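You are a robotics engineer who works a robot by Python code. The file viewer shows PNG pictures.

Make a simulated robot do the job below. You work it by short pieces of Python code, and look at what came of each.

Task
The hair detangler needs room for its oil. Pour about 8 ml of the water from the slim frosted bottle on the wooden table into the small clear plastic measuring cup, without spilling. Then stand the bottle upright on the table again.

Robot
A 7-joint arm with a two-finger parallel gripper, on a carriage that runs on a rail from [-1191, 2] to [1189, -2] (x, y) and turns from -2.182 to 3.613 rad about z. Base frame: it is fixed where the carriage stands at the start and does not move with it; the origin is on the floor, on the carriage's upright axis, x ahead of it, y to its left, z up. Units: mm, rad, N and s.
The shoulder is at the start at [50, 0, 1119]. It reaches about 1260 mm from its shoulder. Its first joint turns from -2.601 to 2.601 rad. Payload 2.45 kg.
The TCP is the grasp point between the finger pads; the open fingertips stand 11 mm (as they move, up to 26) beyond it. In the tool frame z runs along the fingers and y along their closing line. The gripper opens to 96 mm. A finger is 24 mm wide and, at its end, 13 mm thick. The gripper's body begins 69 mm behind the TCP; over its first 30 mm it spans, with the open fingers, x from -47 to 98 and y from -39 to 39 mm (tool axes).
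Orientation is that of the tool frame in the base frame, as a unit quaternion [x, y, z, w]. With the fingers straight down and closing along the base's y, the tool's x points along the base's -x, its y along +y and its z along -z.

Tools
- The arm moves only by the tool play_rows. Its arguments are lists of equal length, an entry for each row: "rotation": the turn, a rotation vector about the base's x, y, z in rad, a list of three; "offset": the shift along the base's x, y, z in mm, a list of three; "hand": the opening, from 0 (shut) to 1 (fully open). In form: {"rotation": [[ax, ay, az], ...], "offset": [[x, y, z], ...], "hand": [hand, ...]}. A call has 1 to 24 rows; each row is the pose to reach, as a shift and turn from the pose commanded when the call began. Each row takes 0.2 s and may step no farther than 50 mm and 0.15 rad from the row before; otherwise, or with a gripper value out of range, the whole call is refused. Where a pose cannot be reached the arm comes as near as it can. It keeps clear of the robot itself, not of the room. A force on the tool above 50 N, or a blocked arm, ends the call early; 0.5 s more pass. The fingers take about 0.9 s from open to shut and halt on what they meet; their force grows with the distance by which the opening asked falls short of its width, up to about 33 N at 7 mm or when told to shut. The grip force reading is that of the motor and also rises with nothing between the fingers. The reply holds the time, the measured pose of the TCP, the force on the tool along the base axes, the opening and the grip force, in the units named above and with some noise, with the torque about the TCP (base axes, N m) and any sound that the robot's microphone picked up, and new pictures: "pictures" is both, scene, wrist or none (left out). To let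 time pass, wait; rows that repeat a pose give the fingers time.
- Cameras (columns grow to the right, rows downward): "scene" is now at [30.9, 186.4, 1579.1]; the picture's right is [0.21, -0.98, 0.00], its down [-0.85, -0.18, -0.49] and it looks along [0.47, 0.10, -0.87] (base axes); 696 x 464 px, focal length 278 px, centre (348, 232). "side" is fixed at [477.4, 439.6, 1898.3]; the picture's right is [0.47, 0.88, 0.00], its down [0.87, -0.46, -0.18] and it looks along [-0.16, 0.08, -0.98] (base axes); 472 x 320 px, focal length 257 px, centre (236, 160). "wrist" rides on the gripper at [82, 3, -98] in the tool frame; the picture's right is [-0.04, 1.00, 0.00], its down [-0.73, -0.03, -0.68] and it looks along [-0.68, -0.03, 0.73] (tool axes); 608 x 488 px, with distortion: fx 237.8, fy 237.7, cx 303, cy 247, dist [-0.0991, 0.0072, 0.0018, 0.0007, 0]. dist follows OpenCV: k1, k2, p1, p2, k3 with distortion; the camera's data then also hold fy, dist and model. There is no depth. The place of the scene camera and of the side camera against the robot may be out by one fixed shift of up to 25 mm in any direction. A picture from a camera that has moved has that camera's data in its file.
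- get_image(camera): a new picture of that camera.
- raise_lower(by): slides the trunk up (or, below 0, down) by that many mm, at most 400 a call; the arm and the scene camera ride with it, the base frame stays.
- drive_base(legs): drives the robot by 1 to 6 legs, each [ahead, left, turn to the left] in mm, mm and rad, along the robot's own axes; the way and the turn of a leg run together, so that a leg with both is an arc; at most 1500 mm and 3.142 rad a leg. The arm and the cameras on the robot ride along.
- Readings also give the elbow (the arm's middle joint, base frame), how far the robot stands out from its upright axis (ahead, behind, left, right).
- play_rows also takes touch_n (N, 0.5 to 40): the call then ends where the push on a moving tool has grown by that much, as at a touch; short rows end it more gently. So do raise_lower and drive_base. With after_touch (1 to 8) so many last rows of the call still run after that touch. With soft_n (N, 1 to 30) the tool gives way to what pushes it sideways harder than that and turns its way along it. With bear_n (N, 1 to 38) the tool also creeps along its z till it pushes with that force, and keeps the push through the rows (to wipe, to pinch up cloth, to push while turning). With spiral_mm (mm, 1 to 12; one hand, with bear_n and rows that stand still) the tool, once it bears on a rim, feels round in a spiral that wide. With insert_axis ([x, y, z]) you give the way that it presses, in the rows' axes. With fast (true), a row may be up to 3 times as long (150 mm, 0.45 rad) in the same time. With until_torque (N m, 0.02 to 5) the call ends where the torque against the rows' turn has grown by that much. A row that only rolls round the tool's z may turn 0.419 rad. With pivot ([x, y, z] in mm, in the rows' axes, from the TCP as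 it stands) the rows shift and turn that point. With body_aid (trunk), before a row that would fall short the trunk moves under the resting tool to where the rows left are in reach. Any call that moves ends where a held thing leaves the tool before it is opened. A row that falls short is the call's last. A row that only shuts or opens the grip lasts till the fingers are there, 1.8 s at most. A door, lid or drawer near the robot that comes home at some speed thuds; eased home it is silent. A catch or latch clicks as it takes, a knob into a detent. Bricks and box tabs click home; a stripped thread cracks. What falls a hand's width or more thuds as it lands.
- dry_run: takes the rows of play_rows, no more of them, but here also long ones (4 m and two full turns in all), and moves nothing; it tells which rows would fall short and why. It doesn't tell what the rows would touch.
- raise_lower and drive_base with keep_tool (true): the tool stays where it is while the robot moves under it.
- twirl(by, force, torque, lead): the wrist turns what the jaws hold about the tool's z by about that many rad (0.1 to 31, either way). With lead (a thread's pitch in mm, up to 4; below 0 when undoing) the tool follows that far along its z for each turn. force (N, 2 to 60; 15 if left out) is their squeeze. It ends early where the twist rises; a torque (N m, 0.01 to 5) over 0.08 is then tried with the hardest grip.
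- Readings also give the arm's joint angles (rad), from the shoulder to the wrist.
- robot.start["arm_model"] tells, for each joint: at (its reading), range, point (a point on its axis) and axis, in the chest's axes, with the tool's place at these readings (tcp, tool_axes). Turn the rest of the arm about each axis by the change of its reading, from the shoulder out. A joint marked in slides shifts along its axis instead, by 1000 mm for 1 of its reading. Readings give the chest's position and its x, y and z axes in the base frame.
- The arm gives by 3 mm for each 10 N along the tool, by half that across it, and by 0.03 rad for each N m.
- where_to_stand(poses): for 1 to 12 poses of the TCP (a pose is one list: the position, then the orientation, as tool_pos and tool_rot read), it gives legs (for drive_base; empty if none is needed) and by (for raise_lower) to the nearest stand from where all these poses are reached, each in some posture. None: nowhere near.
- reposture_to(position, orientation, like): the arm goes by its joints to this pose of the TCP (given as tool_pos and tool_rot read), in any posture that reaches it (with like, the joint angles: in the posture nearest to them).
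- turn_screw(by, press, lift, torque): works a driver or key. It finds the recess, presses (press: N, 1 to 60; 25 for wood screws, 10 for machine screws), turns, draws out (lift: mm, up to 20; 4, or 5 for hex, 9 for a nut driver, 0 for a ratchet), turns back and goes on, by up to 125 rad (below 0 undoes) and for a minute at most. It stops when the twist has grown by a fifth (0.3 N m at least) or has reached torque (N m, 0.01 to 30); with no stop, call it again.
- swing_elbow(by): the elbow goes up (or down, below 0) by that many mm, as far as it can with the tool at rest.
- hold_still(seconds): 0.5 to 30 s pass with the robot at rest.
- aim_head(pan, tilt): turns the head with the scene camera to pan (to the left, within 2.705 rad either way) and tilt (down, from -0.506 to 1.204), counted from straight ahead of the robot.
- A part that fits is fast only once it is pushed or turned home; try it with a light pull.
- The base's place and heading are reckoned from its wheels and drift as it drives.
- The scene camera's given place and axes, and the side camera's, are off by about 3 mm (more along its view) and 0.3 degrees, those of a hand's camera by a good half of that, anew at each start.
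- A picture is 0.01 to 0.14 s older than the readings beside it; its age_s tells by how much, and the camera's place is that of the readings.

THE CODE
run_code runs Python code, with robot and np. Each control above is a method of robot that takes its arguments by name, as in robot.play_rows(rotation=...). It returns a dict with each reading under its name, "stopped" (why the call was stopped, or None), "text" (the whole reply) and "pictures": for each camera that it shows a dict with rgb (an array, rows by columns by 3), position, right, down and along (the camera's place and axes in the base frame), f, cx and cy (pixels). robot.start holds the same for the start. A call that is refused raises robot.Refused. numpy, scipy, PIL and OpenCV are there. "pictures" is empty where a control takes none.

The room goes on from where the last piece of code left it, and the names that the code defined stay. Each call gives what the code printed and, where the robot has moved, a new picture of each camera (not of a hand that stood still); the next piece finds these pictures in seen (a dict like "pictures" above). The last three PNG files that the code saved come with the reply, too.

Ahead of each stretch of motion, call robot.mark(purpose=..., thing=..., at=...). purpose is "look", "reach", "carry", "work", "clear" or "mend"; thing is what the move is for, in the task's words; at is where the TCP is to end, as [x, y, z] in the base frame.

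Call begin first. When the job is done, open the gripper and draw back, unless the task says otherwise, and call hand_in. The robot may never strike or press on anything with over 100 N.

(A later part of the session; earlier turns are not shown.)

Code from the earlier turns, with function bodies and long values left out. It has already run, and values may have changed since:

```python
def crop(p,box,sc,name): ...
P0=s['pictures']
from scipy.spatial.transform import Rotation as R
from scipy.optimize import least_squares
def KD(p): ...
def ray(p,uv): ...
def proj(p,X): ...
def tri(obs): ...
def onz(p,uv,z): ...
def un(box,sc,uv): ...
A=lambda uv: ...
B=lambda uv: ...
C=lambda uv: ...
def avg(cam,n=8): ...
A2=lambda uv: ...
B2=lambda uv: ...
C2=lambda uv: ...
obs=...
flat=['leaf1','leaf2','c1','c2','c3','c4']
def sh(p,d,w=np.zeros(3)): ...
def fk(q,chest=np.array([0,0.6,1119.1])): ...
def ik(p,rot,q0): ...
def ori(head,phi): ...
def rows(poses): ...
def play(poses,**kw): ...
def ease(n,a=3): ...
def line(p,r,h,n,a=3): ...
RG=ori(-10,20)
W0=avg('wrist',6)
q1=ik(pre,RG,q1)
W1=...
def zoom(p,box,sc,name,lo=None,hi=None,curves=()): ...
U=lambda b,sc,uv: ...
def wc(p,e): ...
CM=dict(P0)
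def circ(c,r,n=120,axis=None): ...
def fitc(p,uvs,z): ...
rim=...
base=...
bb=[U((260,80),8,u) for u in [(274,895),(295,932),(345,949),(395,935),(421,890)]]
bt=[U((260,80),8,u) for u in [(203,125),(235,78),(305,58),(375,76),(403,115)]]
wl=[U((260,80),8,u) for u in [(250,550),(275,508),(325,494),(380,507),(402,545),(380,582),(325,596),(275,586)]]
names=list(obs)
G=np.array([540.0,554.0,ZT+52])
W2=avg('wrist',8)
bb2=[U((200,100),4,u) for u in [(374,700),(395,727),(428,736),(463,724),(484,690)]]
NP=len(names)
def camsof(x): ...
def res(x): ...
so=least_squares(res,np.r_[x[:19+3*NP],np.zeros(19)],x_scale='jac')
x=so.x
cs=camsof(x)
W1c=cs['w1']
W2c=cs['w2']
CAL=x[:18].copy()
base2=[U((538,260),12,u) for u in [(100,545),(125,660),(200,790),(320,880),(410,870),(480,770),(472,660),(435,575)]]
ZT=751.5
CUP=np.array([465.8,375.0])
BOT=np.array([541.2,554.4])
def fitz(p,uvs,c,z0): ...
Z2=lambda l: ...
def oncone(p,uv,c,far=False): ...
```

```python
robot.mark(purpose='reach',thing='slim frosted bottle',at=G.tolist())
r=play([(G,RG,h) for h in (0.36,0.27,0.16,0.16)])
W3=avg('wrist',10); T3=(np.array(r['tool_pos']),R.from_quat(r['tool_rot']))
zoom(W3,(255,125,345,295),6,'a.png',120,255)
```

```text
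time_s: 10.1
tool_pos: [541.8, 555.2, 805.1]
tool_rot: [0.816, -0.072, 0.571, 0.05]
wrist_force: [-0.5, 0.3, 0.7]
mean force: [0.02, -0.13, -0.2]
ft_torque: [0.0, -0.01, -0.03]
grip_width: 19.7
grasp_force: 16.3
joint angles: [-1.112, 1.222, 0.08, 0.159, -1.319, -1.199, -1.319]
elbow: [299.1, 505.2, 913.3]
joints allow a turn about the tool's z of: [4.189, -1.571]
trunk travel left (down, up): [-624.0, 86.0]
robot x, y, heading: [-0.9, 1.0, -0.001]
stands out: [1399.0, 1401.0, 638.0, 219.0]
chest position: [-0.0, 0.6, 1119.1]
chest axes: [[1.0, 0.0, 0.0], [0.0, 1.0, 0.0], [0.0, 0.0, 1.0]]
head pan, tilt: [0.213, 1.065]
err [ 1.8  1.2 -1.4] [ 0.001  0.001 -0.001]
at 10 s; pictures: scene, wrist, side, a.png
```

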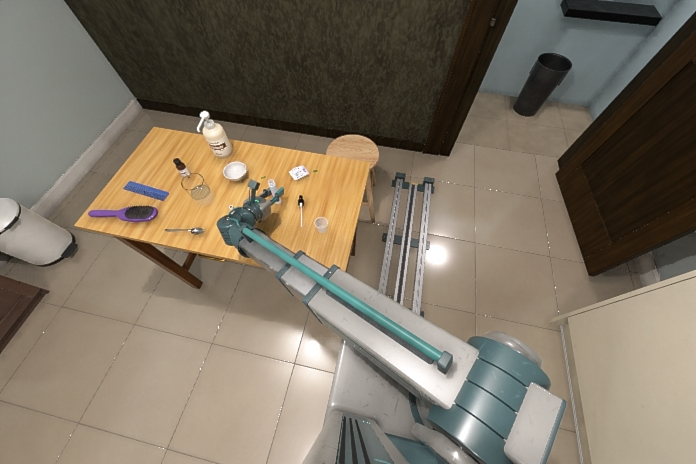

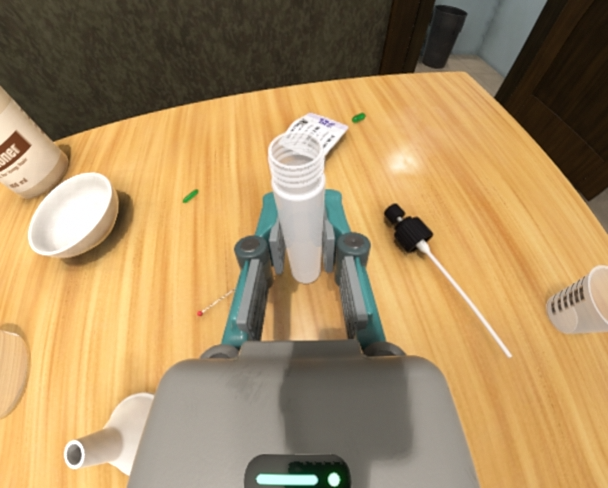

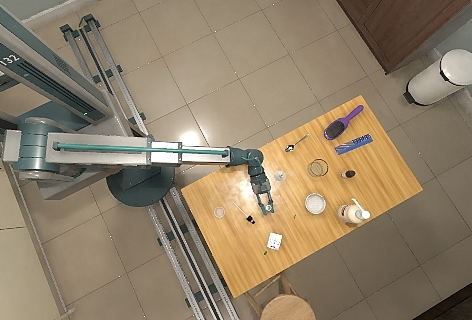

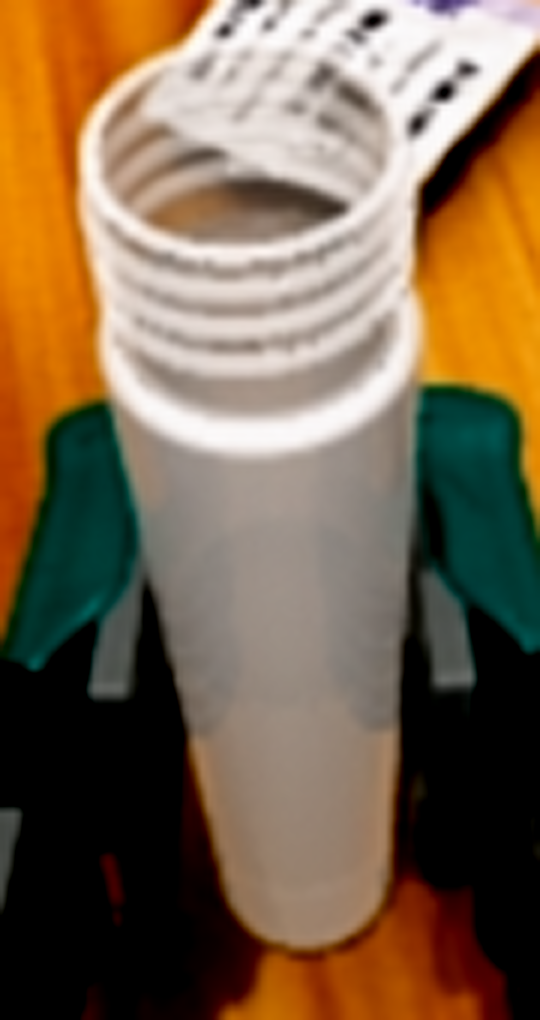

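```python
def bottle_pts(ri=9.4,rn=8.0,b=1.5,H=110.5):
    g=np.arange(-10,10,0.2)+0.1; zz=np.arange(b,H,0.25)+0.125
    Z,Xg=np.meshgrid(zz,g); rr=np.interp(Z,[0,94.5,96.5,200],[ri,ri,rn,rn])
    w=2*np.sqrt(np.clip(rr**2-Xg**2,0,None))*0.2*0.25/1000
    return Xg,Z,w
def keep(th,head=0,ri=9.4,rn=8.0):
    Xg,Z,w=bottle_pts(ri,rn); t=np.radians(th)
    return w[Z*np.cos(t)-Xg*np.sin(t)<110.5*np.cos(t)-rn*np.sin(t)+head].sum()
for th in range(76,91): print(th,[round(keep(th,h),1) for h in (0,0.5,1,2,3)])
MOUTH=RG.inv().apply([-0.8,0,57.0]); AX=RG.inv().apply([0,0,1.]); HG=0.16
def tilt(th,hd=-25,az=-90):
    d=np.array([np.cos(np.radians(az)),np.sin(np.radians(az)),0])
    return R.from_rotvec(np.cross([0,0,1],d)*np.radians(th))*ori(hd,20)
def pour(th,m,hd=-25,az=-90):
    ro=tilt(th,hd,az); return (np.array(m)-ro.apply(MOUTH),ro,HG)
def boxp(xr,yr,zr,n=7): return np.array(np.meshgrid(np.linspace(*xr,n),np.linspace(*yr,n),np.linspace(*zr,n))).reshape(3,-1).T
HP=np.vstack([boxp((-12,12),(10*s_,23*s_),(-25,26)) for s_ in (1,-1)]+[boxp((-14,14),(16*s_,31*s_),(-29,-16)) for s_ in (1,-1)]+[boxp((-12,12),(18*s_,35*s_),(-69,-35)) for s_ in (1,-1)]+[boxp((-47,47),(-39,39),(-130,-69)),boxp((47,100),(-16,18),(-125,-85))])
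BP=np.vstack([RG.inv().apply(circ([-0.8,0,z-53.5],10.4 if z<96.5 else 9.5,24)) for z in np.linspace(0,110.5,56)])
def clear(p,ro):
    out=[]
    for Q in (HP,BP):
        X=ro.apply(Q)+p
        a=np.array([453.7,441.7,761.5]);b=np.array([570,479,762.])
        t=np.clip((X-a)@(b-a)/((b-a)@(b-a)),0,1); dt=(np.linalg.norm(X-a-t[:,None]*(b-a),axis=1)-np.where(t>0.6,12,2)).min()
        dr=np.linalg.norm(X[:,:2]-CUP,axis=1)-21.3; dz=X[:,2]-(ZT+42.5)
        out+=[X[:,2].min()-ZT,dt,np.hypot(np.clip(dr,0,None),np.clip(dz,0,None)).min()]
    return np.round(out,1)
for hd,az in ((-25,-90),(-20,-90),(-30,-100),(-15,-80)):
  for th,hm in ((65,36),(78,21),(82,19),(88,18)):
    d=np.array([np.cos(np.radians(az)),np.sin(np.radians(az)),0])
    p,ro,_=pour(th,np.r_[CUP,ZT+42+hm]-4*d,hd,az); print(hd,az,th,p,clear(p,ro),ik(p,ro,q1),p+ro.apply([82,3,-98]))
```

```text
76 [np.float64(21.1), np.float64(21.6), np.float64(22.1), np.float64(23.1), np.float64(24.0)]
77 [np.float64(20.3), np.float64(20.9), np.float64(21.5), np.float64(22.5), np.float64(23.5)]
78 [np.float64(19.5), np.float64(20.1), np.float64(20.7), np.float64(21.9), np.float64(23.0)]
79 [np.float64(18.6), np.float64(19.2), np.float64(19.9), np.float64(21.1), np.float64(22.3)]
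80 [np.float64(17.4), np.float64(18.1), np.float64(18.8), np.float64(20.2), np.float64(21.5)]
81 [np.float64(16.0), np.float64(16.8), np.float64(17.6), np.float64(19.1), np.float64(20.6)]
82 [np.float64(14.3), np.float64(15.2), np.float64(16.0), np.float64(17.8), np.float64(19.4)]
83 [np.float64(12.5), np.float64(13.4), np.float64(14.3), np.float64(16.1), np.float64(17.9)]
84 [np.float64(10.6), np.float64(11.5), np.float64(12.4), np.float64(14.3), np.float64(16.2)]
85 [np.float64(8.8), np.float64(9.6), np.float64(10.5), np.float64(12.4), np.float64(14.3)]
86 [np.float64(6.9), np.float64(7.8), np.float64(8.7), np.float64(10.5), np.float64(12.4)]
87 [np.float64(5.2), np.float64(6.0), np.float64(6.8), np.float64(8.6), np.float64(10.5)]
88 [np.float64(3.5), np.float64(4.3), np.float64(5.1), np.float64(6.8), np.float64(8.6)]
89 [np.float64(2.1), np.float64(2.7), np.float64(3.4), np.float64(5.0), np.float64(6.8)]
90 [np.float64(0.9), np.float64(1.3), np.float64(2.0), np.float64(3.4), np.float64(5.0)]
-25 -90 65 [466.573 430.572 805.223] [18.5 12.4 14.6 21.9 20.8 14.5] [-1.044  1.154  0.023  0.023 -1.227 -0.784 -0.234] [407.261 340.649 874.019]
-25 -90 78 [466.573 434.711 802.447] [18.   5.9 20.9 29.9 25.5  6.1] [-1.022  1.117  0.018  0.018 -1.366 -0.653  0.076] [407.261 331.617 849.251]
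-25 -90 82 [466.573 435.416 804.362] [20.6  8.9 22.1 35.3 28.8  5.5] [-1.015  1.108  0.016  0.016 -1.421 -0.619  0.182] [407.261 329.308 843.861]
-25 -90 88 [466.573 435.958 809.304] [25.  14.8 23.9 45.7 35.2  6.5] [-1.004  1.097  0.013  0.013 -1.517 -0.574  0.352] [407.261 326.302 837.495]
-20 -90 65 [466.588 430.601 805.285] [19.4 13.2 12.7 21.9 20.7 14.5] [-1.05   1.119  0.021  0.021 -1.376 -0.764 -0.132] [405.38  338.454 869.312]
-20 -90 78 [466.588 434.726 802.513] [18.9  6.8 19.8 29.9 25.5  6.2] [-1.031  1.082  0.018  0.018 -1.539 -0.669  0.209] [405.38  330.537 844.171]
-20 -90 82 [466.588 435.426 804.43 ] [21.8  9.9 21.5 35.4 28.7  5.6] [-1.025  1.074  0.017  0.017 -1.598 -0.647  0.32 ] [405.38  328.585 838.718]
-20 -90 88 [466.588 435.96  809.372] [26.6 16.  23.3 45.8 35.2  6.5] [-1.016  1.064  0.015  0.015 -1.693 -0.62   0.492] [405.38  326.121 832.305]
-30 -100 65 [476.231 429.619 805.285] [19.4 18.4 12.7 21.9 18.  14.5] [-1.073  1.145  0.036  0.036 -1.305 -0.944 -0.111] [399.952 349.501 869.312]
-30 -100 78 [476.947 433.681 802.513] [18.9  9.7 19.8 29.9 24.2  6.2] [-1.062  1.109  0.032  0.032 -1.433 -0.853  0.192] [398.577 341.704 844.171]
-30 -100 82 [477.069 434.371 804.43 ] [21.8 10.8 21.5 35.4 27.9  5.6] [-1.058  1.101  0.03   0.03  -1.478 -0.831  0.288] [398.238 339.782 838.718]
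-30 -100 88 [477.162 434.897 809.372] [26.6 16.6 23.3 45.8 35.   6.5] [-1.053  1.091  0.028  0.028 -1.55  -0.804  0.435] [397.81  337.356 832.305]
-15 -80 65 [456.911 429.862 805.223] [18.5  9.4 14.6 21.9 22.2 14.5] [-1.01   1.13   0.01   0.01  -1.269 -0.596 -0.293] [414.115 331.005 874.019]
-15 -80 78 [456.192 433.938 802.447] [18.   6.1 20.9 29.9 26.2  6.1] [-0.978  1.093  0.006  0.006 -1.451 -0.457  0.062] [415.684 322.111 849.251]
-15 -80 82 [456.07  434.633 804.362] [20.6  8.8 22.1 35.3 29.2  5.5] [-0.968  1.084  0.004  0.004 -1.532 -0.421  0.193] [416.085 319.837 843.861]
-15 -80 88 [455.976 435.166 809.304] [25.  14.3 23.9 45.7 35.3  6.5] [-0.952  1.074  0.002  0.002 -1.679 -0.375  0.415] [416.607 316.877 837.495]
at 10 s; pictures: none, as the robot has not moved
```

```python
HD,AZ=-25,-95; DV=np.array([np.cos(np.radians(AZ)),np.sin(np.radians(AZ)),0])
pe,re_,_=pour(62,np.r_[CUP,ZT+42+40]-6*DV,HD,AZ)
def bez(P,t):
    P=[np.array(a,float) for a in P]
    while len(P)>1: P=[a+(b-a)*t for a,b in zip(P,P[1:])]
    return P[0]
sm=lambda t:(lambda u:u*u*(3-2*u))(np.clip(t,0,1))
ps=[]
for t in ease(22,4):
    p=bez([G,G+[0,0,85],pe+[10,45,60],pe],t)
    ro=tilt(62*sm((t-0.2)/0.8),-10+(HD+10)*sm((t-0.1)/0.8),AZ); ps.append((p,ro,HG)); print(p,clear(p,ro))
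d=robot.dry_run(**rows(ps))['text']; print(d)
if 'every row' in d:
    robot.mark(purpose='carry',thing='slim frosted bottle',at=pe.tolist())
    r=play(ps)
    W4=avg('wrist',10); T4=(np.array(r['tool_pos']),R.from_quat(r['tool_rot']))
    W4c=wc(W4,CAL[12:])
    zoom(W4c,(230,90,530,330),4,'a.png',curves=[(circ(np.r_[CUP,ZT+42],20.6,60),(255,0,0)),(circ(np.r_[CUP,ZT],14.3,40),(0,0,255))])
```

```text
[539.97  553.96  809.798] [ 37.7  45.8 132.9   4.8  58.4 161.8]
[539.733 553.642 816.057] [ 44.   48.8 133.2  11.1  58.2 161.4]
[538.959 552.596 824.614] [ 52.5  53.4 132.9  19.6  58.  160.2]
[537.205 550.201 834.516] [ 62.4  59.  131.9  29.5  58.3 157.3]
[534.712 546.752 842.755] [ 70.7  63.7 130.9  37.8  58.7 153.1]
[531.575 542.346 849.397] [ 77.1  67.3 129.8  44.3  58.9 148.2]
[527.887 537.08  854.506] [ 81.4  69.3 128.7  49.2  59.4 143.7]
[523.741 531.052 858.15 ] [ 83.7  69.8 125.9  52.4  59.8 139.6]
[519.231 524.359 860.392] [ 84.6  68.9 120.4  54.4  59.9 135.4]
[514.451 517.098 861.298] [ 83.8  66.6 114.2  55.4  59.6 130.7]
[509.494 509.365 860.934] [ 81.4  63.2 107.5  55.6  59.  124.9]
[504.454 501.258 859.365] [ 77.9  58.8 100.3  55.1  57.9 117.6]
[499.425 492.875 856.656] [ 73.5  62.5  91.6  54.2  58.3 108.7]
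[494.499 484.312 852.873] [68.4 57.8 81.2 52.8 62.7 98.2]
[489.772 475.666 848.081] [62.6 51.4 69.8 50.8 60.9 86.6]
[485.336 467.035 842.346] [56.2 44.5 58.3 48.  56.5 74. ]
[481.284 458.516 835.733] [49.3 37.3 46.9 44.3 50.6 61.1]
[477.712 450.205 828.307] [41.9 29.8 35.6 39.5 43.3 48.2]
[474.711 442.201 820.135] [33.8 22.8 24.9 33.3 34.6 35.5]
[472.893 436.457 813.554] [27.3 18.6 17.8 27.6 27.2 26.3]
[471.908 432.773 808.967] [22.8 17.2 14.  23.3 21.9 20.3]
[471.488 430.98  806.617] [20.4 17.  12.6 21.  19.1 17.3]
every row is in reach
time_s: 14.9
tool_pos: [474.5, 431.2, 806.3]
tool_rot: [0.727, -0.443, 0.424, -0.31]
wrist_force: [1.1, 0.5, -0.2]
ft_torque: [-0.03, 0.01, 0.01]
grip_width: 19.7
grasp_force: 15.9
joint angles: [-1.063, 1.143, 0.002, 0.059, -1.306, -0.876, -0.206]
elbow: [236.3, 336.4, 947.3]
joints allow a turn about the tool's z of: [3.142, -2.793]
trunk travel left (down, up): [-624.0, 86.0]
robot x, y, heading: [-0.9, 1.0, -0.001]
stands out: [1399.0, 1401.0, 474.0, 219.0]
chest position: [-0.0, 0.6, 1119.1]
chest axes: [[1.0, 0.0, 0.0], [0.0, 1.0, 0.0], [0.0, 0.0, 1.0]]
head pan, tilt: [0.213, 1.065]
err [ 3.012  0.22  -0.317] [-0.005  0.004  0.004]
at 15 s; pictures: scene, wrist, side, a.png
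```

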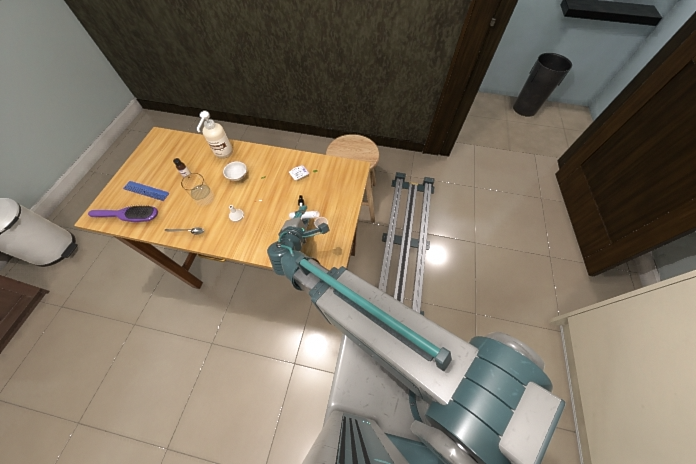

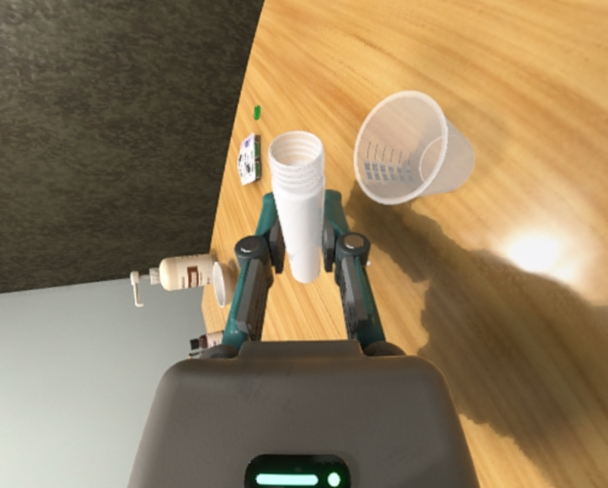

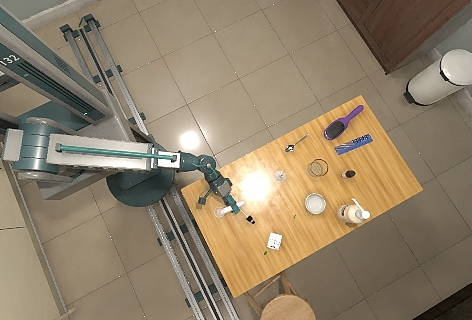

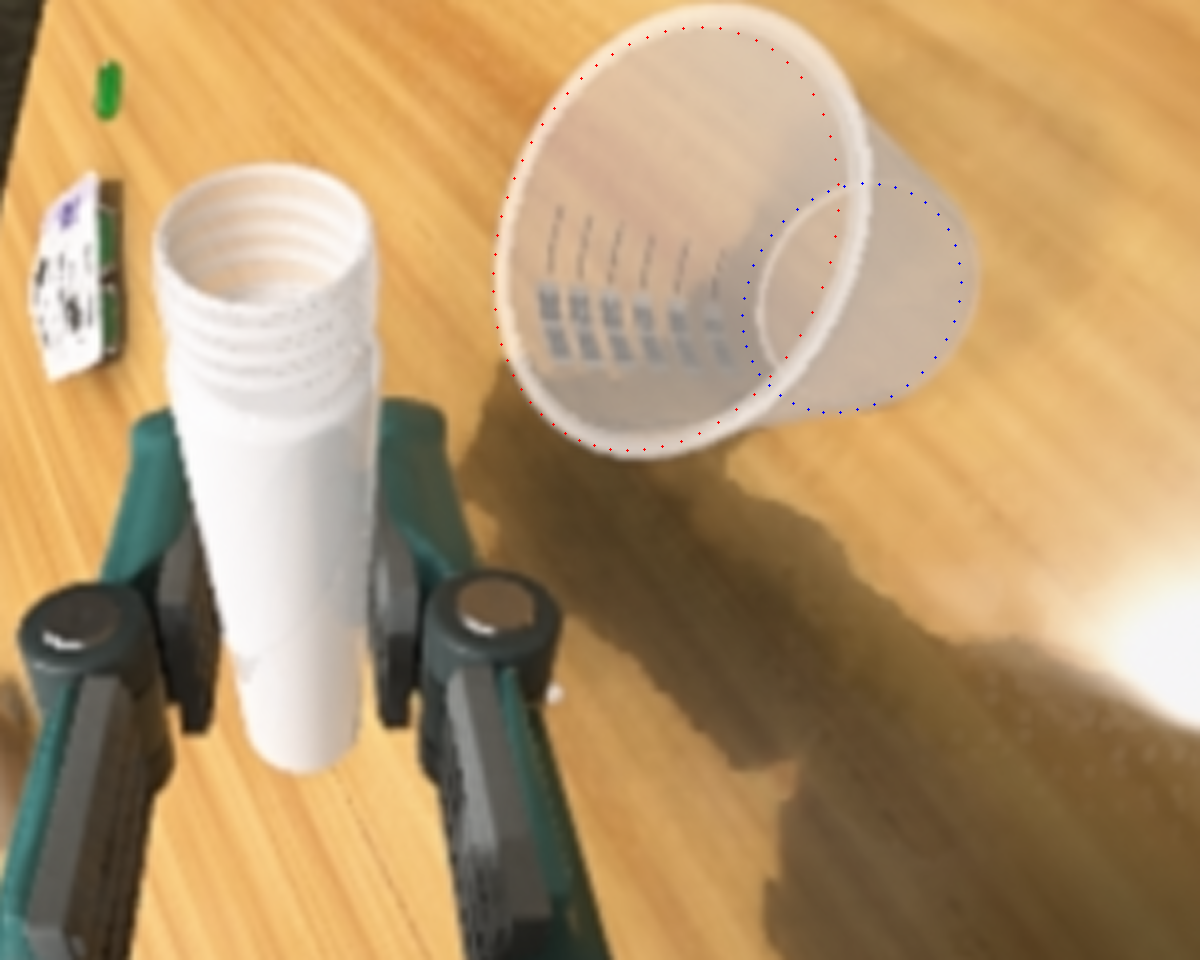

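```python
zoom(W4,(345,85,485,215),8,'a.png',100,240)
zoom(W4,(255,125,345,295),6,'b.png',170,255)
```

```text
at 15 s; pictures: a.png, b.png
```

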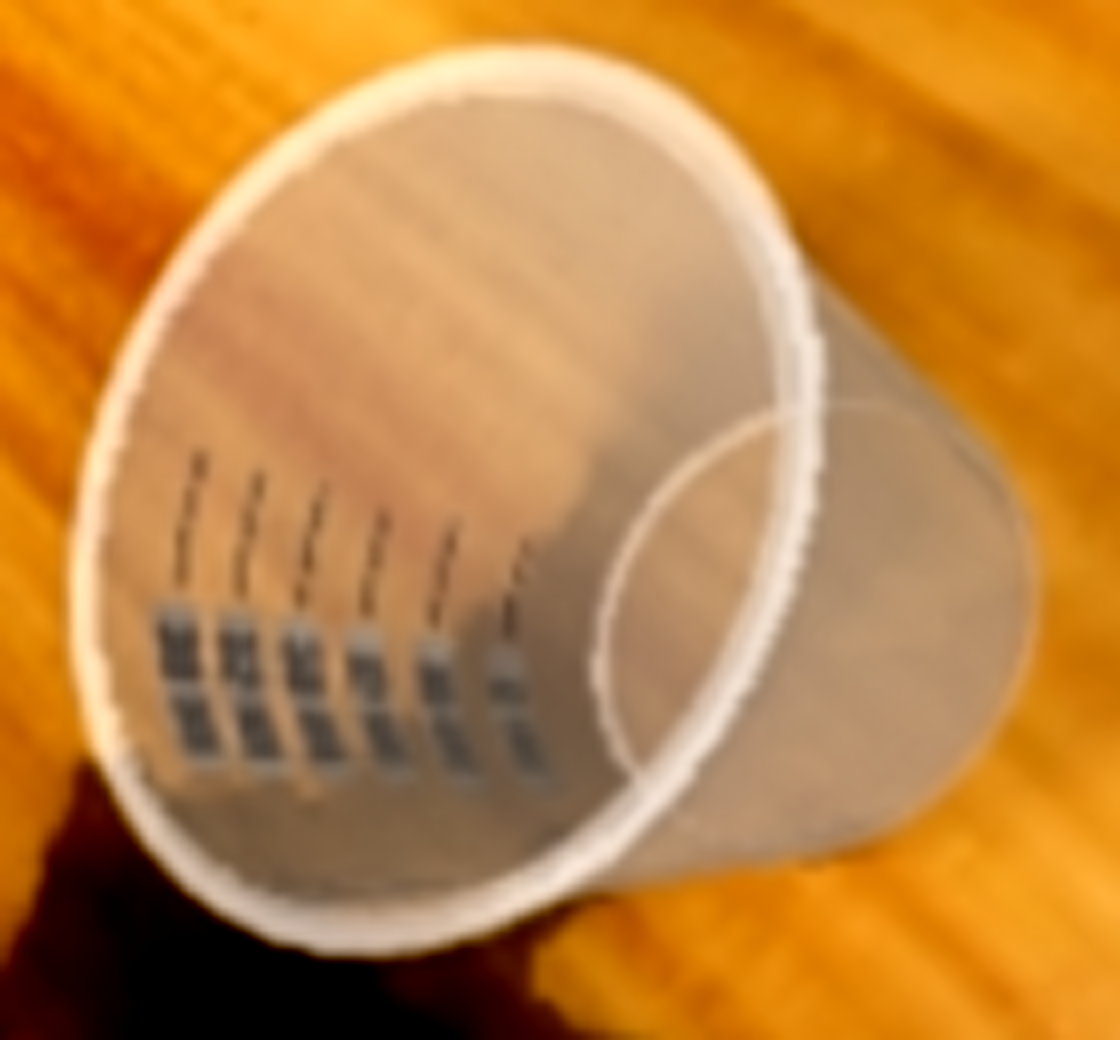

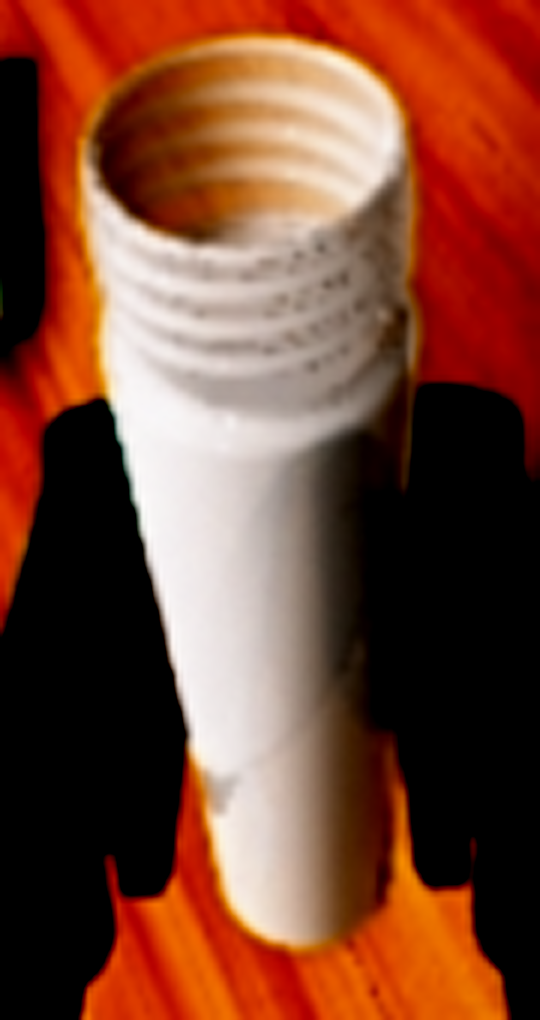

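```python
Z4=lambda l:[U((345,85),8,u) for u in l]
rim4=Z4([(84,600),(100,470),(150,340),(240,205),(370,103),(520,65),(640,98),(740,190),(800,340),(795,520),(745,660),(660,780),(540,880),(380,930),(240,900),(140,810),(97,710)])
flo4=Z4([(598,660),(612,590),(660,505),(720,445),(770,418),(860,404),(930,420),(1000,480),(1030,570),(1015,670),(960,760),(880,825),(625,765)])
for z in (792,794,796,798): print(z,fitc(W4c,rim4,z))
for z in (748,750,752,754,756): print(z,fitc(W4c,flo4,z))
def fitcup(p,rim,flo,rr=20.65):
    def f(v): return np.r_[[np.linalg.norm(onz(p,u,v[2])[:2]-v[:2])-rr for u in rim],[np.linalg.norm(onz(p,u,v[3])[:2]-v[:2])-v[4] for u in flo]]
    so=least_squares(f,[*CUP,ZT+42,ZT+1,13.7]); return so.x,np.abs(so.fun).max()
c4,e=fitcup(W4c,rim4,flo4); print(c4,e)
def oncone2(p,uv,c,far=True,rt=19.9,dr=0):
    o,d=ray(p,uv); t=np.linspace(20,400,38001); X=o+t[:,None]*d
    f=np.linalg.norm(X[:,:2]-c[:2],axis=1)-(dr+c[4]+(X[:,2]-c[3])*(rt-c[4])/(c[2]-c[3]))
    i=np.where((f<0)&(X[:,2]<ZT+70))[0]; X=X[i[-1] if far else i[0]]; return round(X[2]-c[3],2),round(np.degrees(np.arctan2(X[1]-c[1],X[0]-c[0])),1)
def vol(h,c,rt=19.9):
    r0=c[4];r1=r0+h*(rt-r0)/(c[2]-c[3]); return np.pi*h*(r0*r0+r0*r1+r1*r1)/3000
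for u in Z4([(516,590),(441,575),(374,565),(310,550),(247,535),(188,522)]):
    h,a=oncone2(W4c,u,c4,dr=0.8); print(h,a,vol(h,c4))
# mouth in camera frame, with known size
m4=Z2([(82,160),(110,90),(180,46),(260,33),(340,52),(395,100),(408,145),(370,213),(300,253),(235,262),(160,248),(105,215)])
axw=T4[1].apply(AX); Rb=T4[1]*RG.inv()
def fm(v):
    out=[]
    for u in m4:
        o,d=ray(W4c,u); X=o+d*((v-o)@axw)/(d@axw); out.append(np.linalg.norm(X-v)-9.25)
    return out
so=least_squares(fm,T4[0]+T4[1].apply(MOUTH)); print('mouth',so.x,np.abs(so.fun).max(),T4[0]+T4[1].apply(MOUTH),np.degrees(np.arccos(axw[2])))
```

```text
792 (array([466.017, 373.896,  21.18 ]), np.float64(0.29252511119658564))
794 (array([464.522, 373.3  ,  20.673]), np.float64(0.28552366959365116))
796 (array([463.026, 372.704,  20.166]), np.float64(0.27852222806220794))
798 (array([461.531, 372.107,  19.659]), np.float64(0.2715207865721325))
748 (array([466.317, 373.998,  14.158]), np.float64(0.23735415207603694))
750 (array([465.333, 373.605,  13.936]), np.float64(0.23363274156888814))
752 (array([464.348, 373.213,  13.714]), np.float64(0.22991133108624062))
754 (array([463.364, 372.821,  13.492]), np.float64(0.2261899205900022))
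756 (array([462.38 , 372.429,  13.27 ]), np.float64(0.2224685101045889))
[464.453 373.266 794.095 751.781  13.741] 0.2885301202805124
7.85 30.8 5.054419630828571
14.73 31.2 10.171814696654195
20.51 32.0 15.000755521070676
25.86 31.7 19.925309286391613
30.9 31.3 24.98331383739413
35.42 31.1 29.87933998938206
mouth [468.665 382.44  833.301] 0.24310787609553763 [469.666 381.319 833.469] 61.67684446551528
at 15 s; pictures: none, as the robot has not moved
```

```python
m0=np.r_[CUP,ZT+42+40]-6*DV
MXY=np.array([462.6,375.8])
def mpos(th):
    xy=m0[:2]+(MXY-m0[:2])*sm((th-62)/15)
    return np.r_[xy,np.interp(th,[62,70,78,83,88],[m0[2],824,816.5,813.5,812.5])]
ths=[63,65,67.5,70,72.5,74.5,76.2,77.5,78.5,79.3,80,80.6,81.1,81.6,82,82.4,82.7,83]
ps=[pour(th,mpos(th),HD,AZ) for th in ths]
for th,(p,ro,_) in zip(ths,ps): print(th,clear(p+[3,0,0],ro))
d=robot.dry_run(**rows(ps))['text']; print(d)
def state(r):
    T=(np.array(r['tool_pos']),R.from_quat(r['tool_rot'])); return T
def tiltof(W):
    M=np.array([W['right'],W['down'],W['along']]).T; M3=np.array([W3['right'],W3['down'],W3['along']]).T
    return np.degrees(np.arccos((M@M3.T@[0,0,1.])[2]))
if 'every row' in d:
    robot.mark(purpose='work',thing='pour water from the slim frosted bottle into the measuring cup',at=ps[-1][0].tolist())
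    r=play(ps,pictures='wrist'); Wa=r['pictures']['wrist']
    W5=avg('wrist',8); W5c=wc(W5,CAL[12:]); print(tiltof(Wa),tiltof(W5))
    zoom(Wa,(250,70,470,230),5,'a.png',100,255)
    zoom(W5,(250,70,470,230),5,'b.png',100,255)
```

```text
63 [20.2 16.8 11.8 21.4 19.2 17. ]
65 [19.8 15.3 12.7 22.3 20.2 15.7]
67.5 [19.4 13.8 13.6 23.6 21.1 13.8]
70 [19.1 12.6 14.2 25.  21.9 11.7]
72.5 [19.6 12.  14.9 27.  23.2 10.2]
74.5 [20.  11.6 15.5 28.8 24.3  9.1]
76.2 [20.4 11.2 16.2 30.3 25.2  8.3]
77.5 [20.7 10.9 16.9 31.4 25.9  7.7]
78.5 [21.2 10.9 17.3 32.5 26.6  7.3]
79.3 [21.7 11.  17.7 33.5 27.3  7.2]
80 [22.1 11.2 18.  34.4 27.9  7.1]
80.6 [22.5 11.4 18.2 35.2 28.4  7. ]
81.1 [22.8 11.6 18.4 35.8 28.8  6.9]
81.6 [23.2 11.8 18.5 36.4 29.2  6.8]
82 [23.4 12.  18.7 37.  29.5  6.8]
82.4 [23.7 12.2 18.8 37.5 29.8  6.7]
82.7 [23.9 12.3 18.9 37.9 30.1  6.6]
83 [24.1 12.4 19.  38.3 30.3  6.5]
every row is in reach
time_s: 18.8
tool_pos: [469.1, 431.5, 806.3]
tool_rot: [0.649, -0.509, 0.349, -0.446]
wrist_force: [-0.4, -0.3, -0.2]
ft_torque: [-0.01, -0.01, -0.01]
grip_width: 19.7
grasp_force: 16.0
joint angles: [-1.044, 1.082, 0.002, 0.04, -1.553, -0.735, 0.33]
elbow: [231.2, 306.4, 930.0]
joints allow a turn about the tool's z of: [2.618, -3.316]
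trunk travel left (down, up): [-624.0, 86.0]
robot x, y, heading: [-0.9, 1.0, -0.001]
stands out: [1399.0, 1401.0, 461.0, 219.0]
chest position: [-0.0, 0.6, 1119.1]
chest axes: [[1.0, 0.0, 0.0], [0.0, 1.0, 0.0], [0.0, 0.0, 1.0]]
head pan, tilt: [0.213, 1.065]
err [ 0.786 -0.574 -0.116] [-0.    -0.002  0.001]
82.97336347639208 82.9900188209078
at 21 s; pictures: scene, wrist, side, a.png, b.png
```

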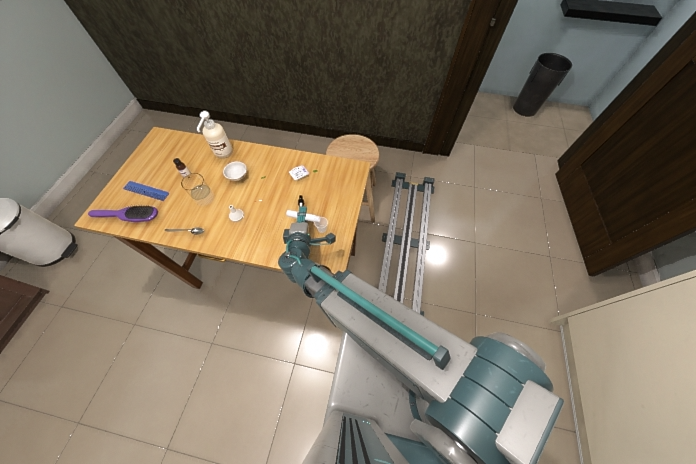

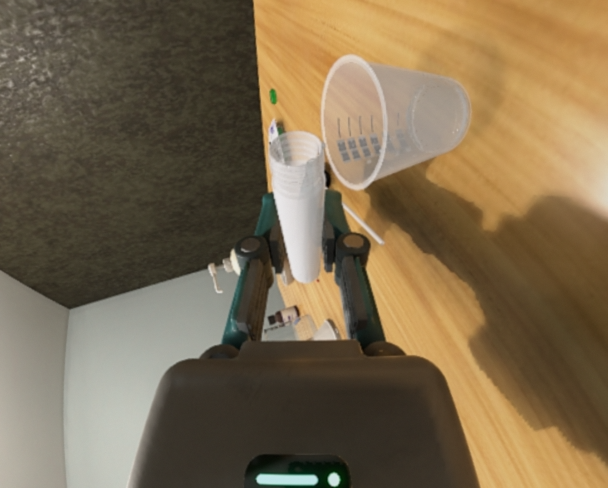

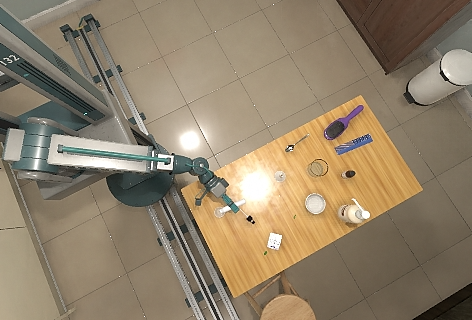

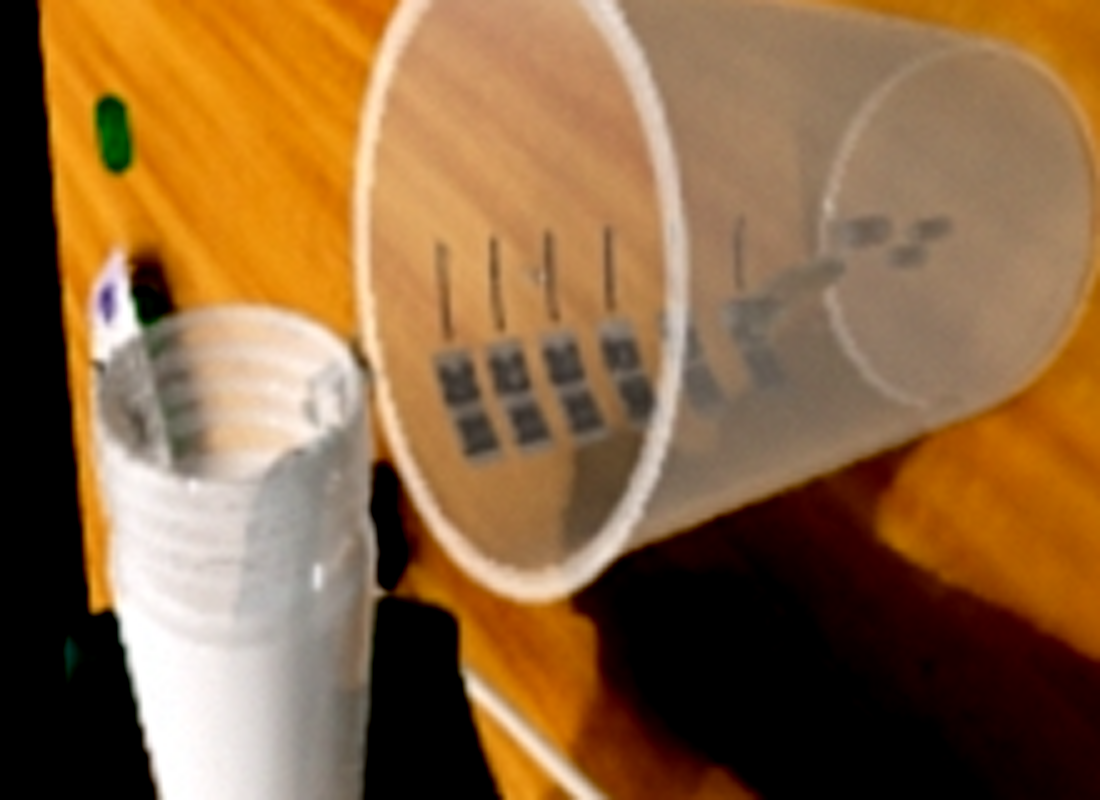

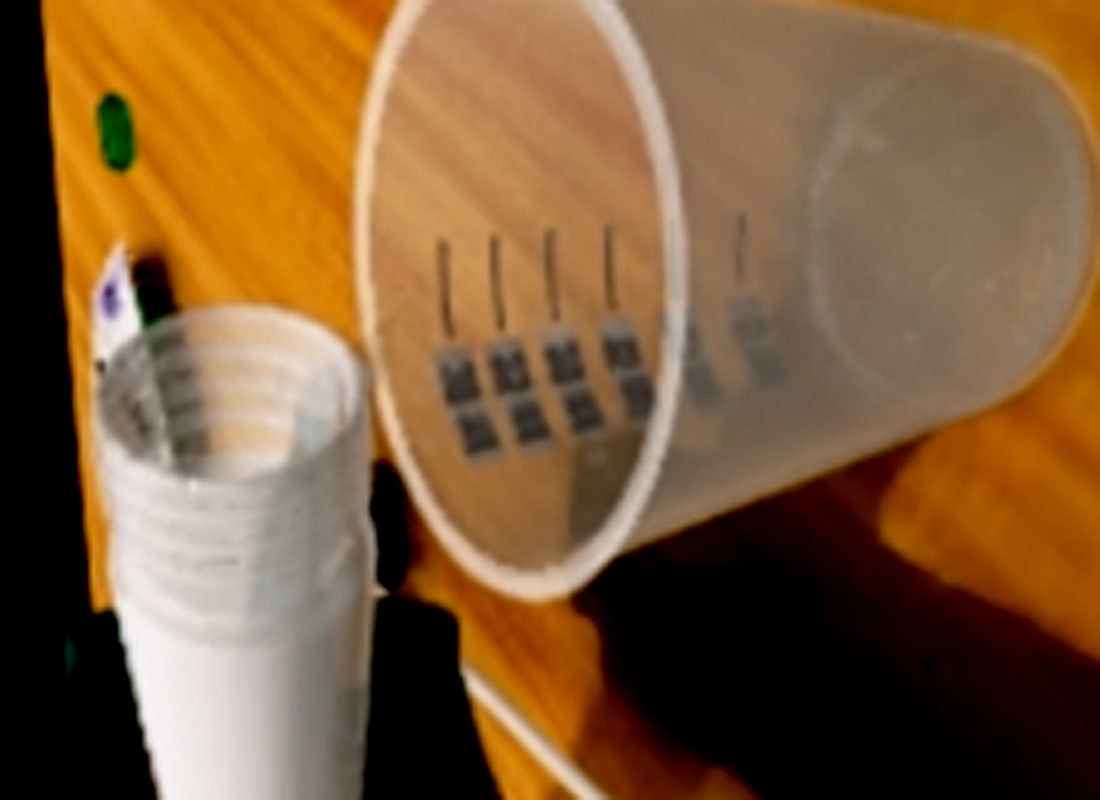

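```python
W5=avg('wrist',8); W5c=wc(W5,CAL[12:])
zoom(W5,(315,48,480,198),7,'a.png',90,210)
zoom(W5,(380,65,480,175),10,'b.png',120,200)
```

```text
at 22 s; pictures: a.png, b.png
```

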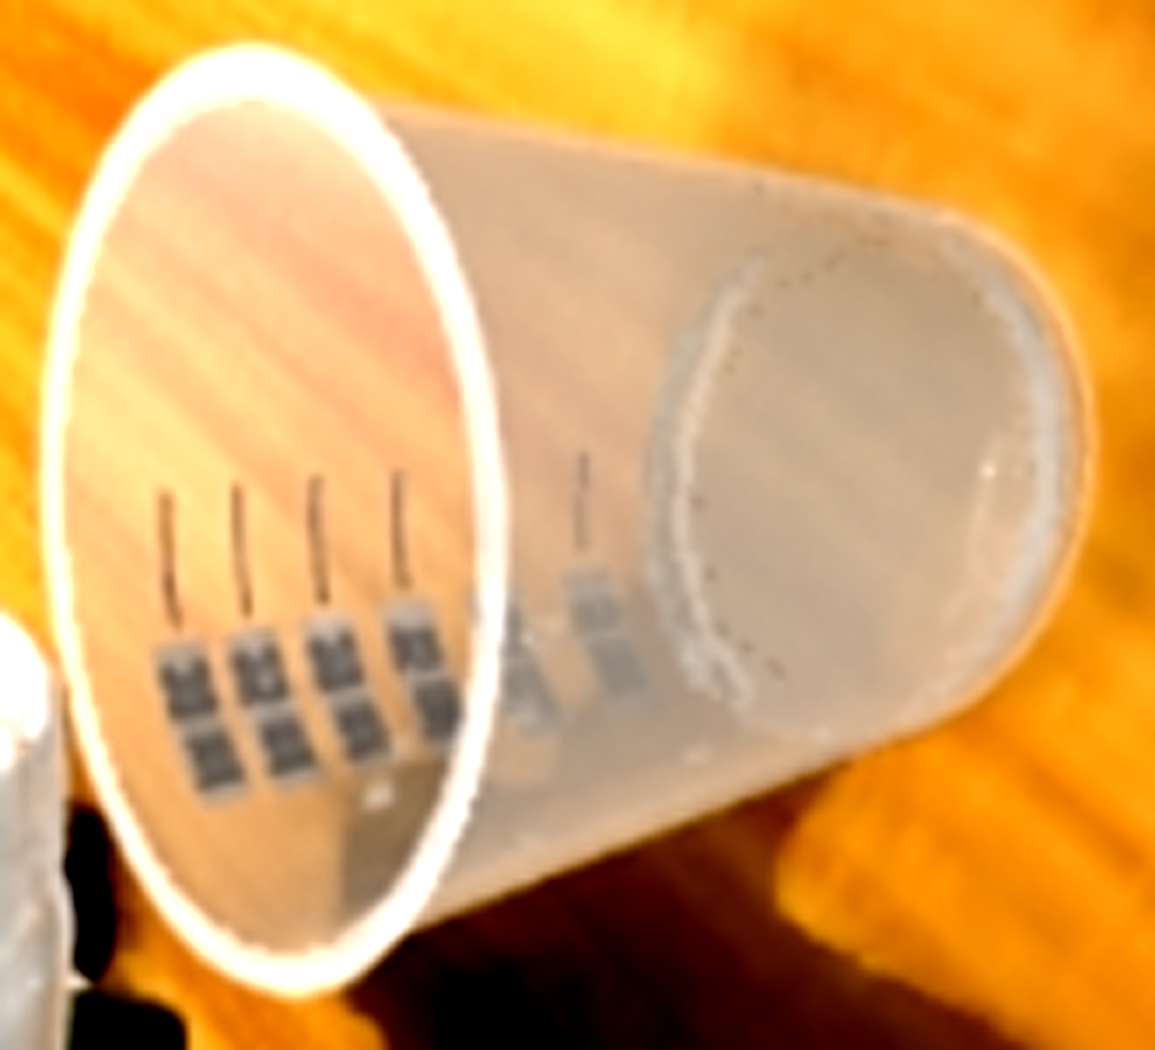

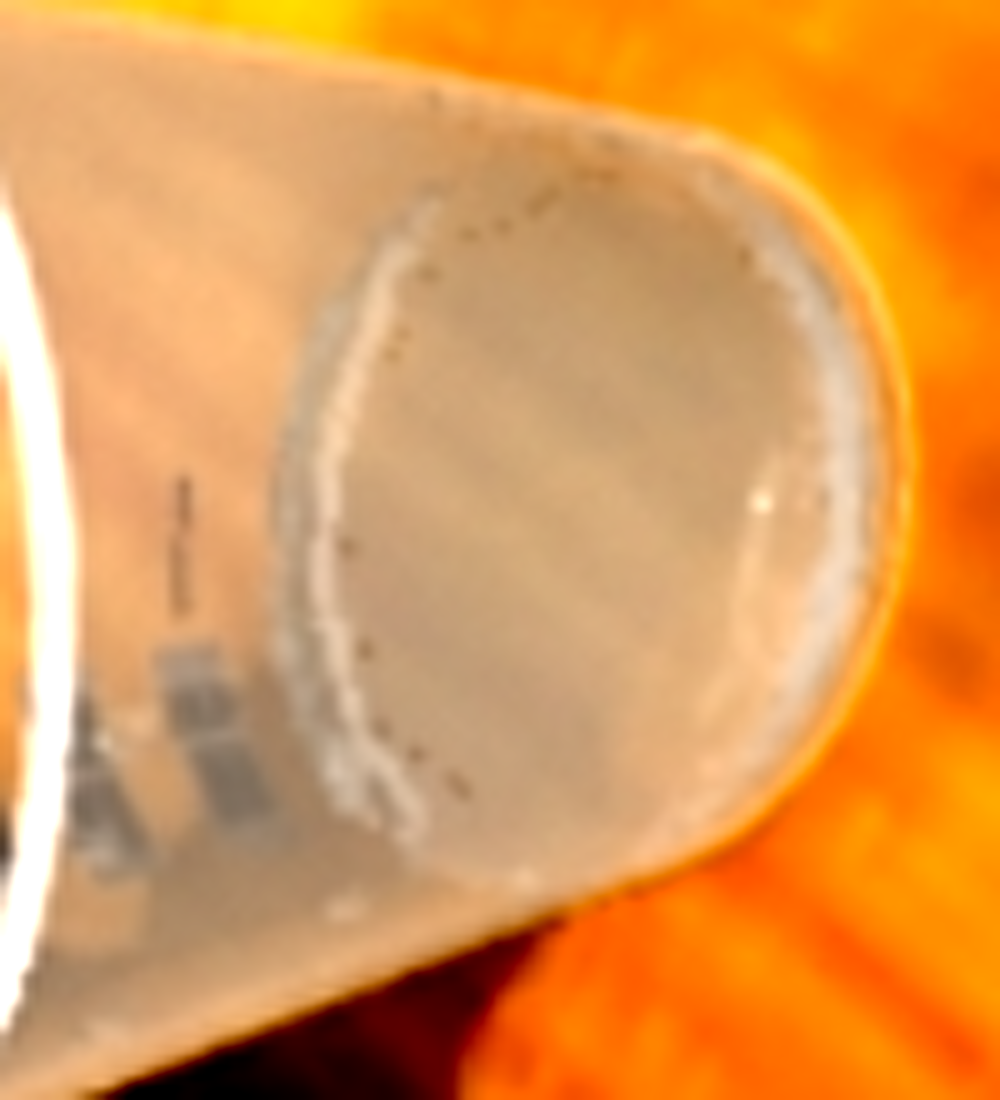

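```python
Z5=lambda l:[U((315,48),7,u) for u in l]
rim5=Z5([(52,480),(65,310),(110,170),(180,92),(255,72),(340,110),(420,220),(470,370),(490,540),(475,720),(435,860),(370,950),(295,975),(210,925),(130,800),(75,650)])
flo5=[U((250,70),5,u) for u in [(826,250),(836,180),(868,115),(925,62),(985,43),(1045,75),(1083,145),(1088,230),(1060,315),(1010,378),(835,320),(872,378),(915,404)]]
c5,e=fitcup(W5c,rim5,flo5); print(c5,e)
for u in Z5([(581,500),(398,525),(316,540),(239,548),(167,555)]):
    h,a=oncone2(W5c,u,c5,dr=0.8); print(h,a,vol(h,c5))
from scipy.optimize import brentq
def ring(v,c,n=90):
    h=brentq(lambda h:vol(h,c)-v,-1,45); return circ([c[0],c[1],c[3]+h],c[4]+h*(19.9-c[4])/(c[2]-c[3]),n)
M4=np.array([W4c['right'],W4c['down'],W4c['along']]); MC=M4@(so.x-W4c['position'])
def mouth(W): return W['position']+np.array([W['right'],W['down'],W['along']]).T@MC
print('mouth - cup',mouth(W5c)-c5[:3])
zoom(W5c,(380,65,480,175),10,'b.png',120,200,curves=[(ring(1,c5),(255,0,0)),(ring(2,c5),(0,0,255)),(ring(8,c5),(0,160,0))])
```

```text
[465.414 373.658 793.867 751.834  13.492] 1.3437308717238565
7.91 29.7 4.939651385123076
20.45 30.5 14.60486268670356
25.88 31.4 19.549429179596924
30.85 31.0 24.50624241596567
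35.42 30.5 29.443648095311815
mouth - cup [-1.136  4.251 19.484]
at 22 s; pictures: b.png
```

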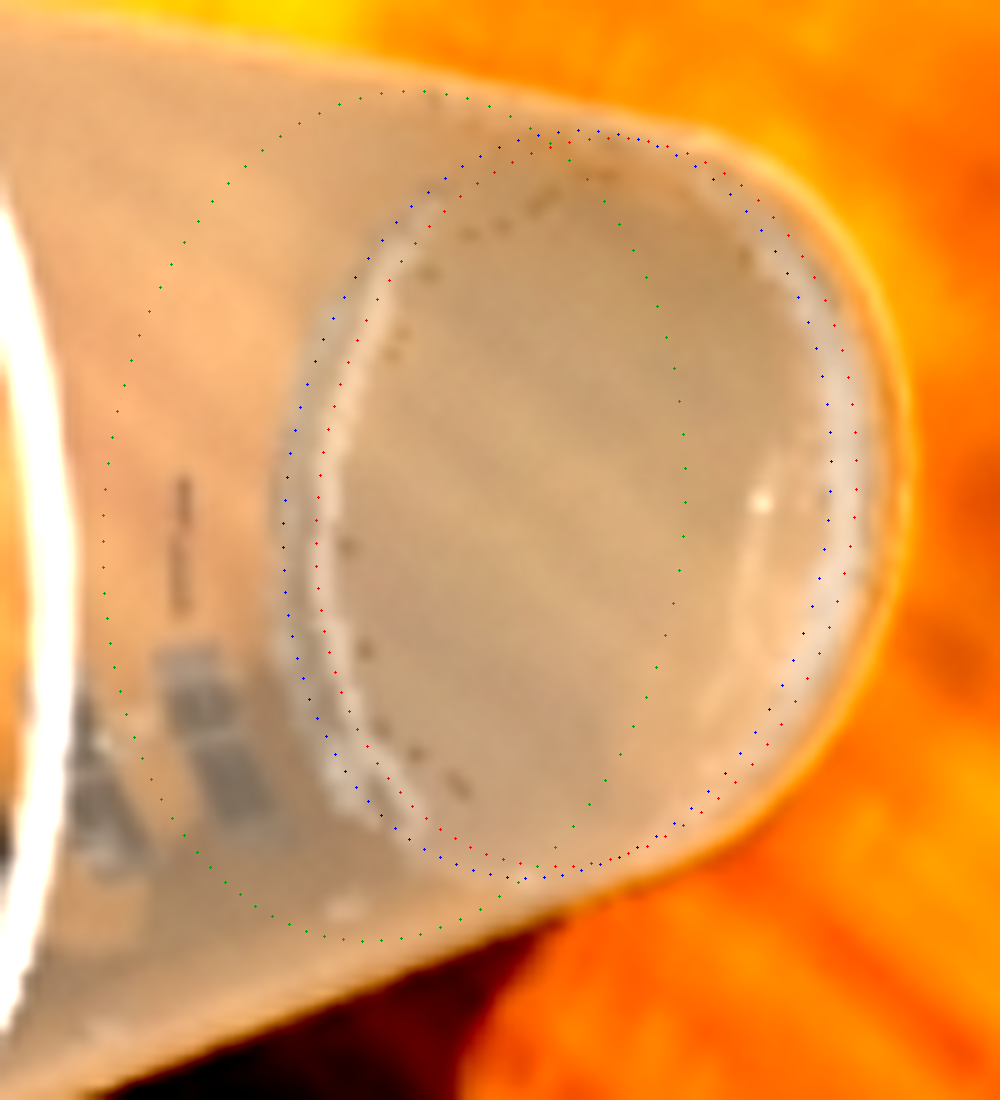

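```python
ths=[83.25,83.55,83.85,84.15,84.4,84.65,84.85,85.0]
ps=[pour(th,mpos(th),HD,AZ) for th in ths]
robot.mark(purpose='work',thing='pour water from the slim frosted bottle into the measuring cup',at=ps[-1][0].tolist())
r=play(ps,pictures='wrist'); Wa=r['pictures']['wrist']
import time; time.sleep(3.6)
W6=avg('wrist',8); W6c=wc(W6,CAL[12:]); print(tiltof(Wa),tiltof(W6))
zoom(Wa,(255,40,480,200),5,'a.png',90,240)
zoom(W6,(255,40,480,200),5,'b.png',90,240)
zoom(W6c,(370,55,475,175),10,'c.png',110,200,curves=[(ring(5,c5),(255,0,0)),(ring(8,c5),(0,160,0)),(circ(c5[:3],20.65),(0,0,255))])
```

```text
time_s: 23.7
tool_pos: [470.0, 432.5, 807.2]
tool_rot: [0.641, -0.513, 0.342, -0.457]
wrist_force: [-0.7, 0.2, -0.1]
ft_torque: [-0.02, 0.04, 0.01]
grip_width: 19.7
grasp_force: 16.2
joint angles: [-1.04, 1.08, 0.002, 0.038, -1.576, -0.726, 0.377]
elbow: [229.3, 306.8, 930.9]
joints allow a turn about the tool's z of: [2.618, -3.316]
trunk travel left (down, up): [-624.0, 86.0]
robot x, y, heading: [-0.9, 1.0, -0.001]
stands out: [1399.0, 1401.0, 460.0, 219.0]
chest position: [-0.0, 0.6, 1119.1]
chest axes: [[1.0, 0.0, 0.0], [0.0, 1.0, 0.0], [0.0, 0.0, 1.0]]
head pan, tilt: [0.213, 1.065]
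err [ 1.667  0.214 -0.794] [-0.004 -0.003  0.002]
84.7823545274839 84.79520868149459
at 25 s; pictures: scene, wrist, side, a.png, b.png, c.png
```

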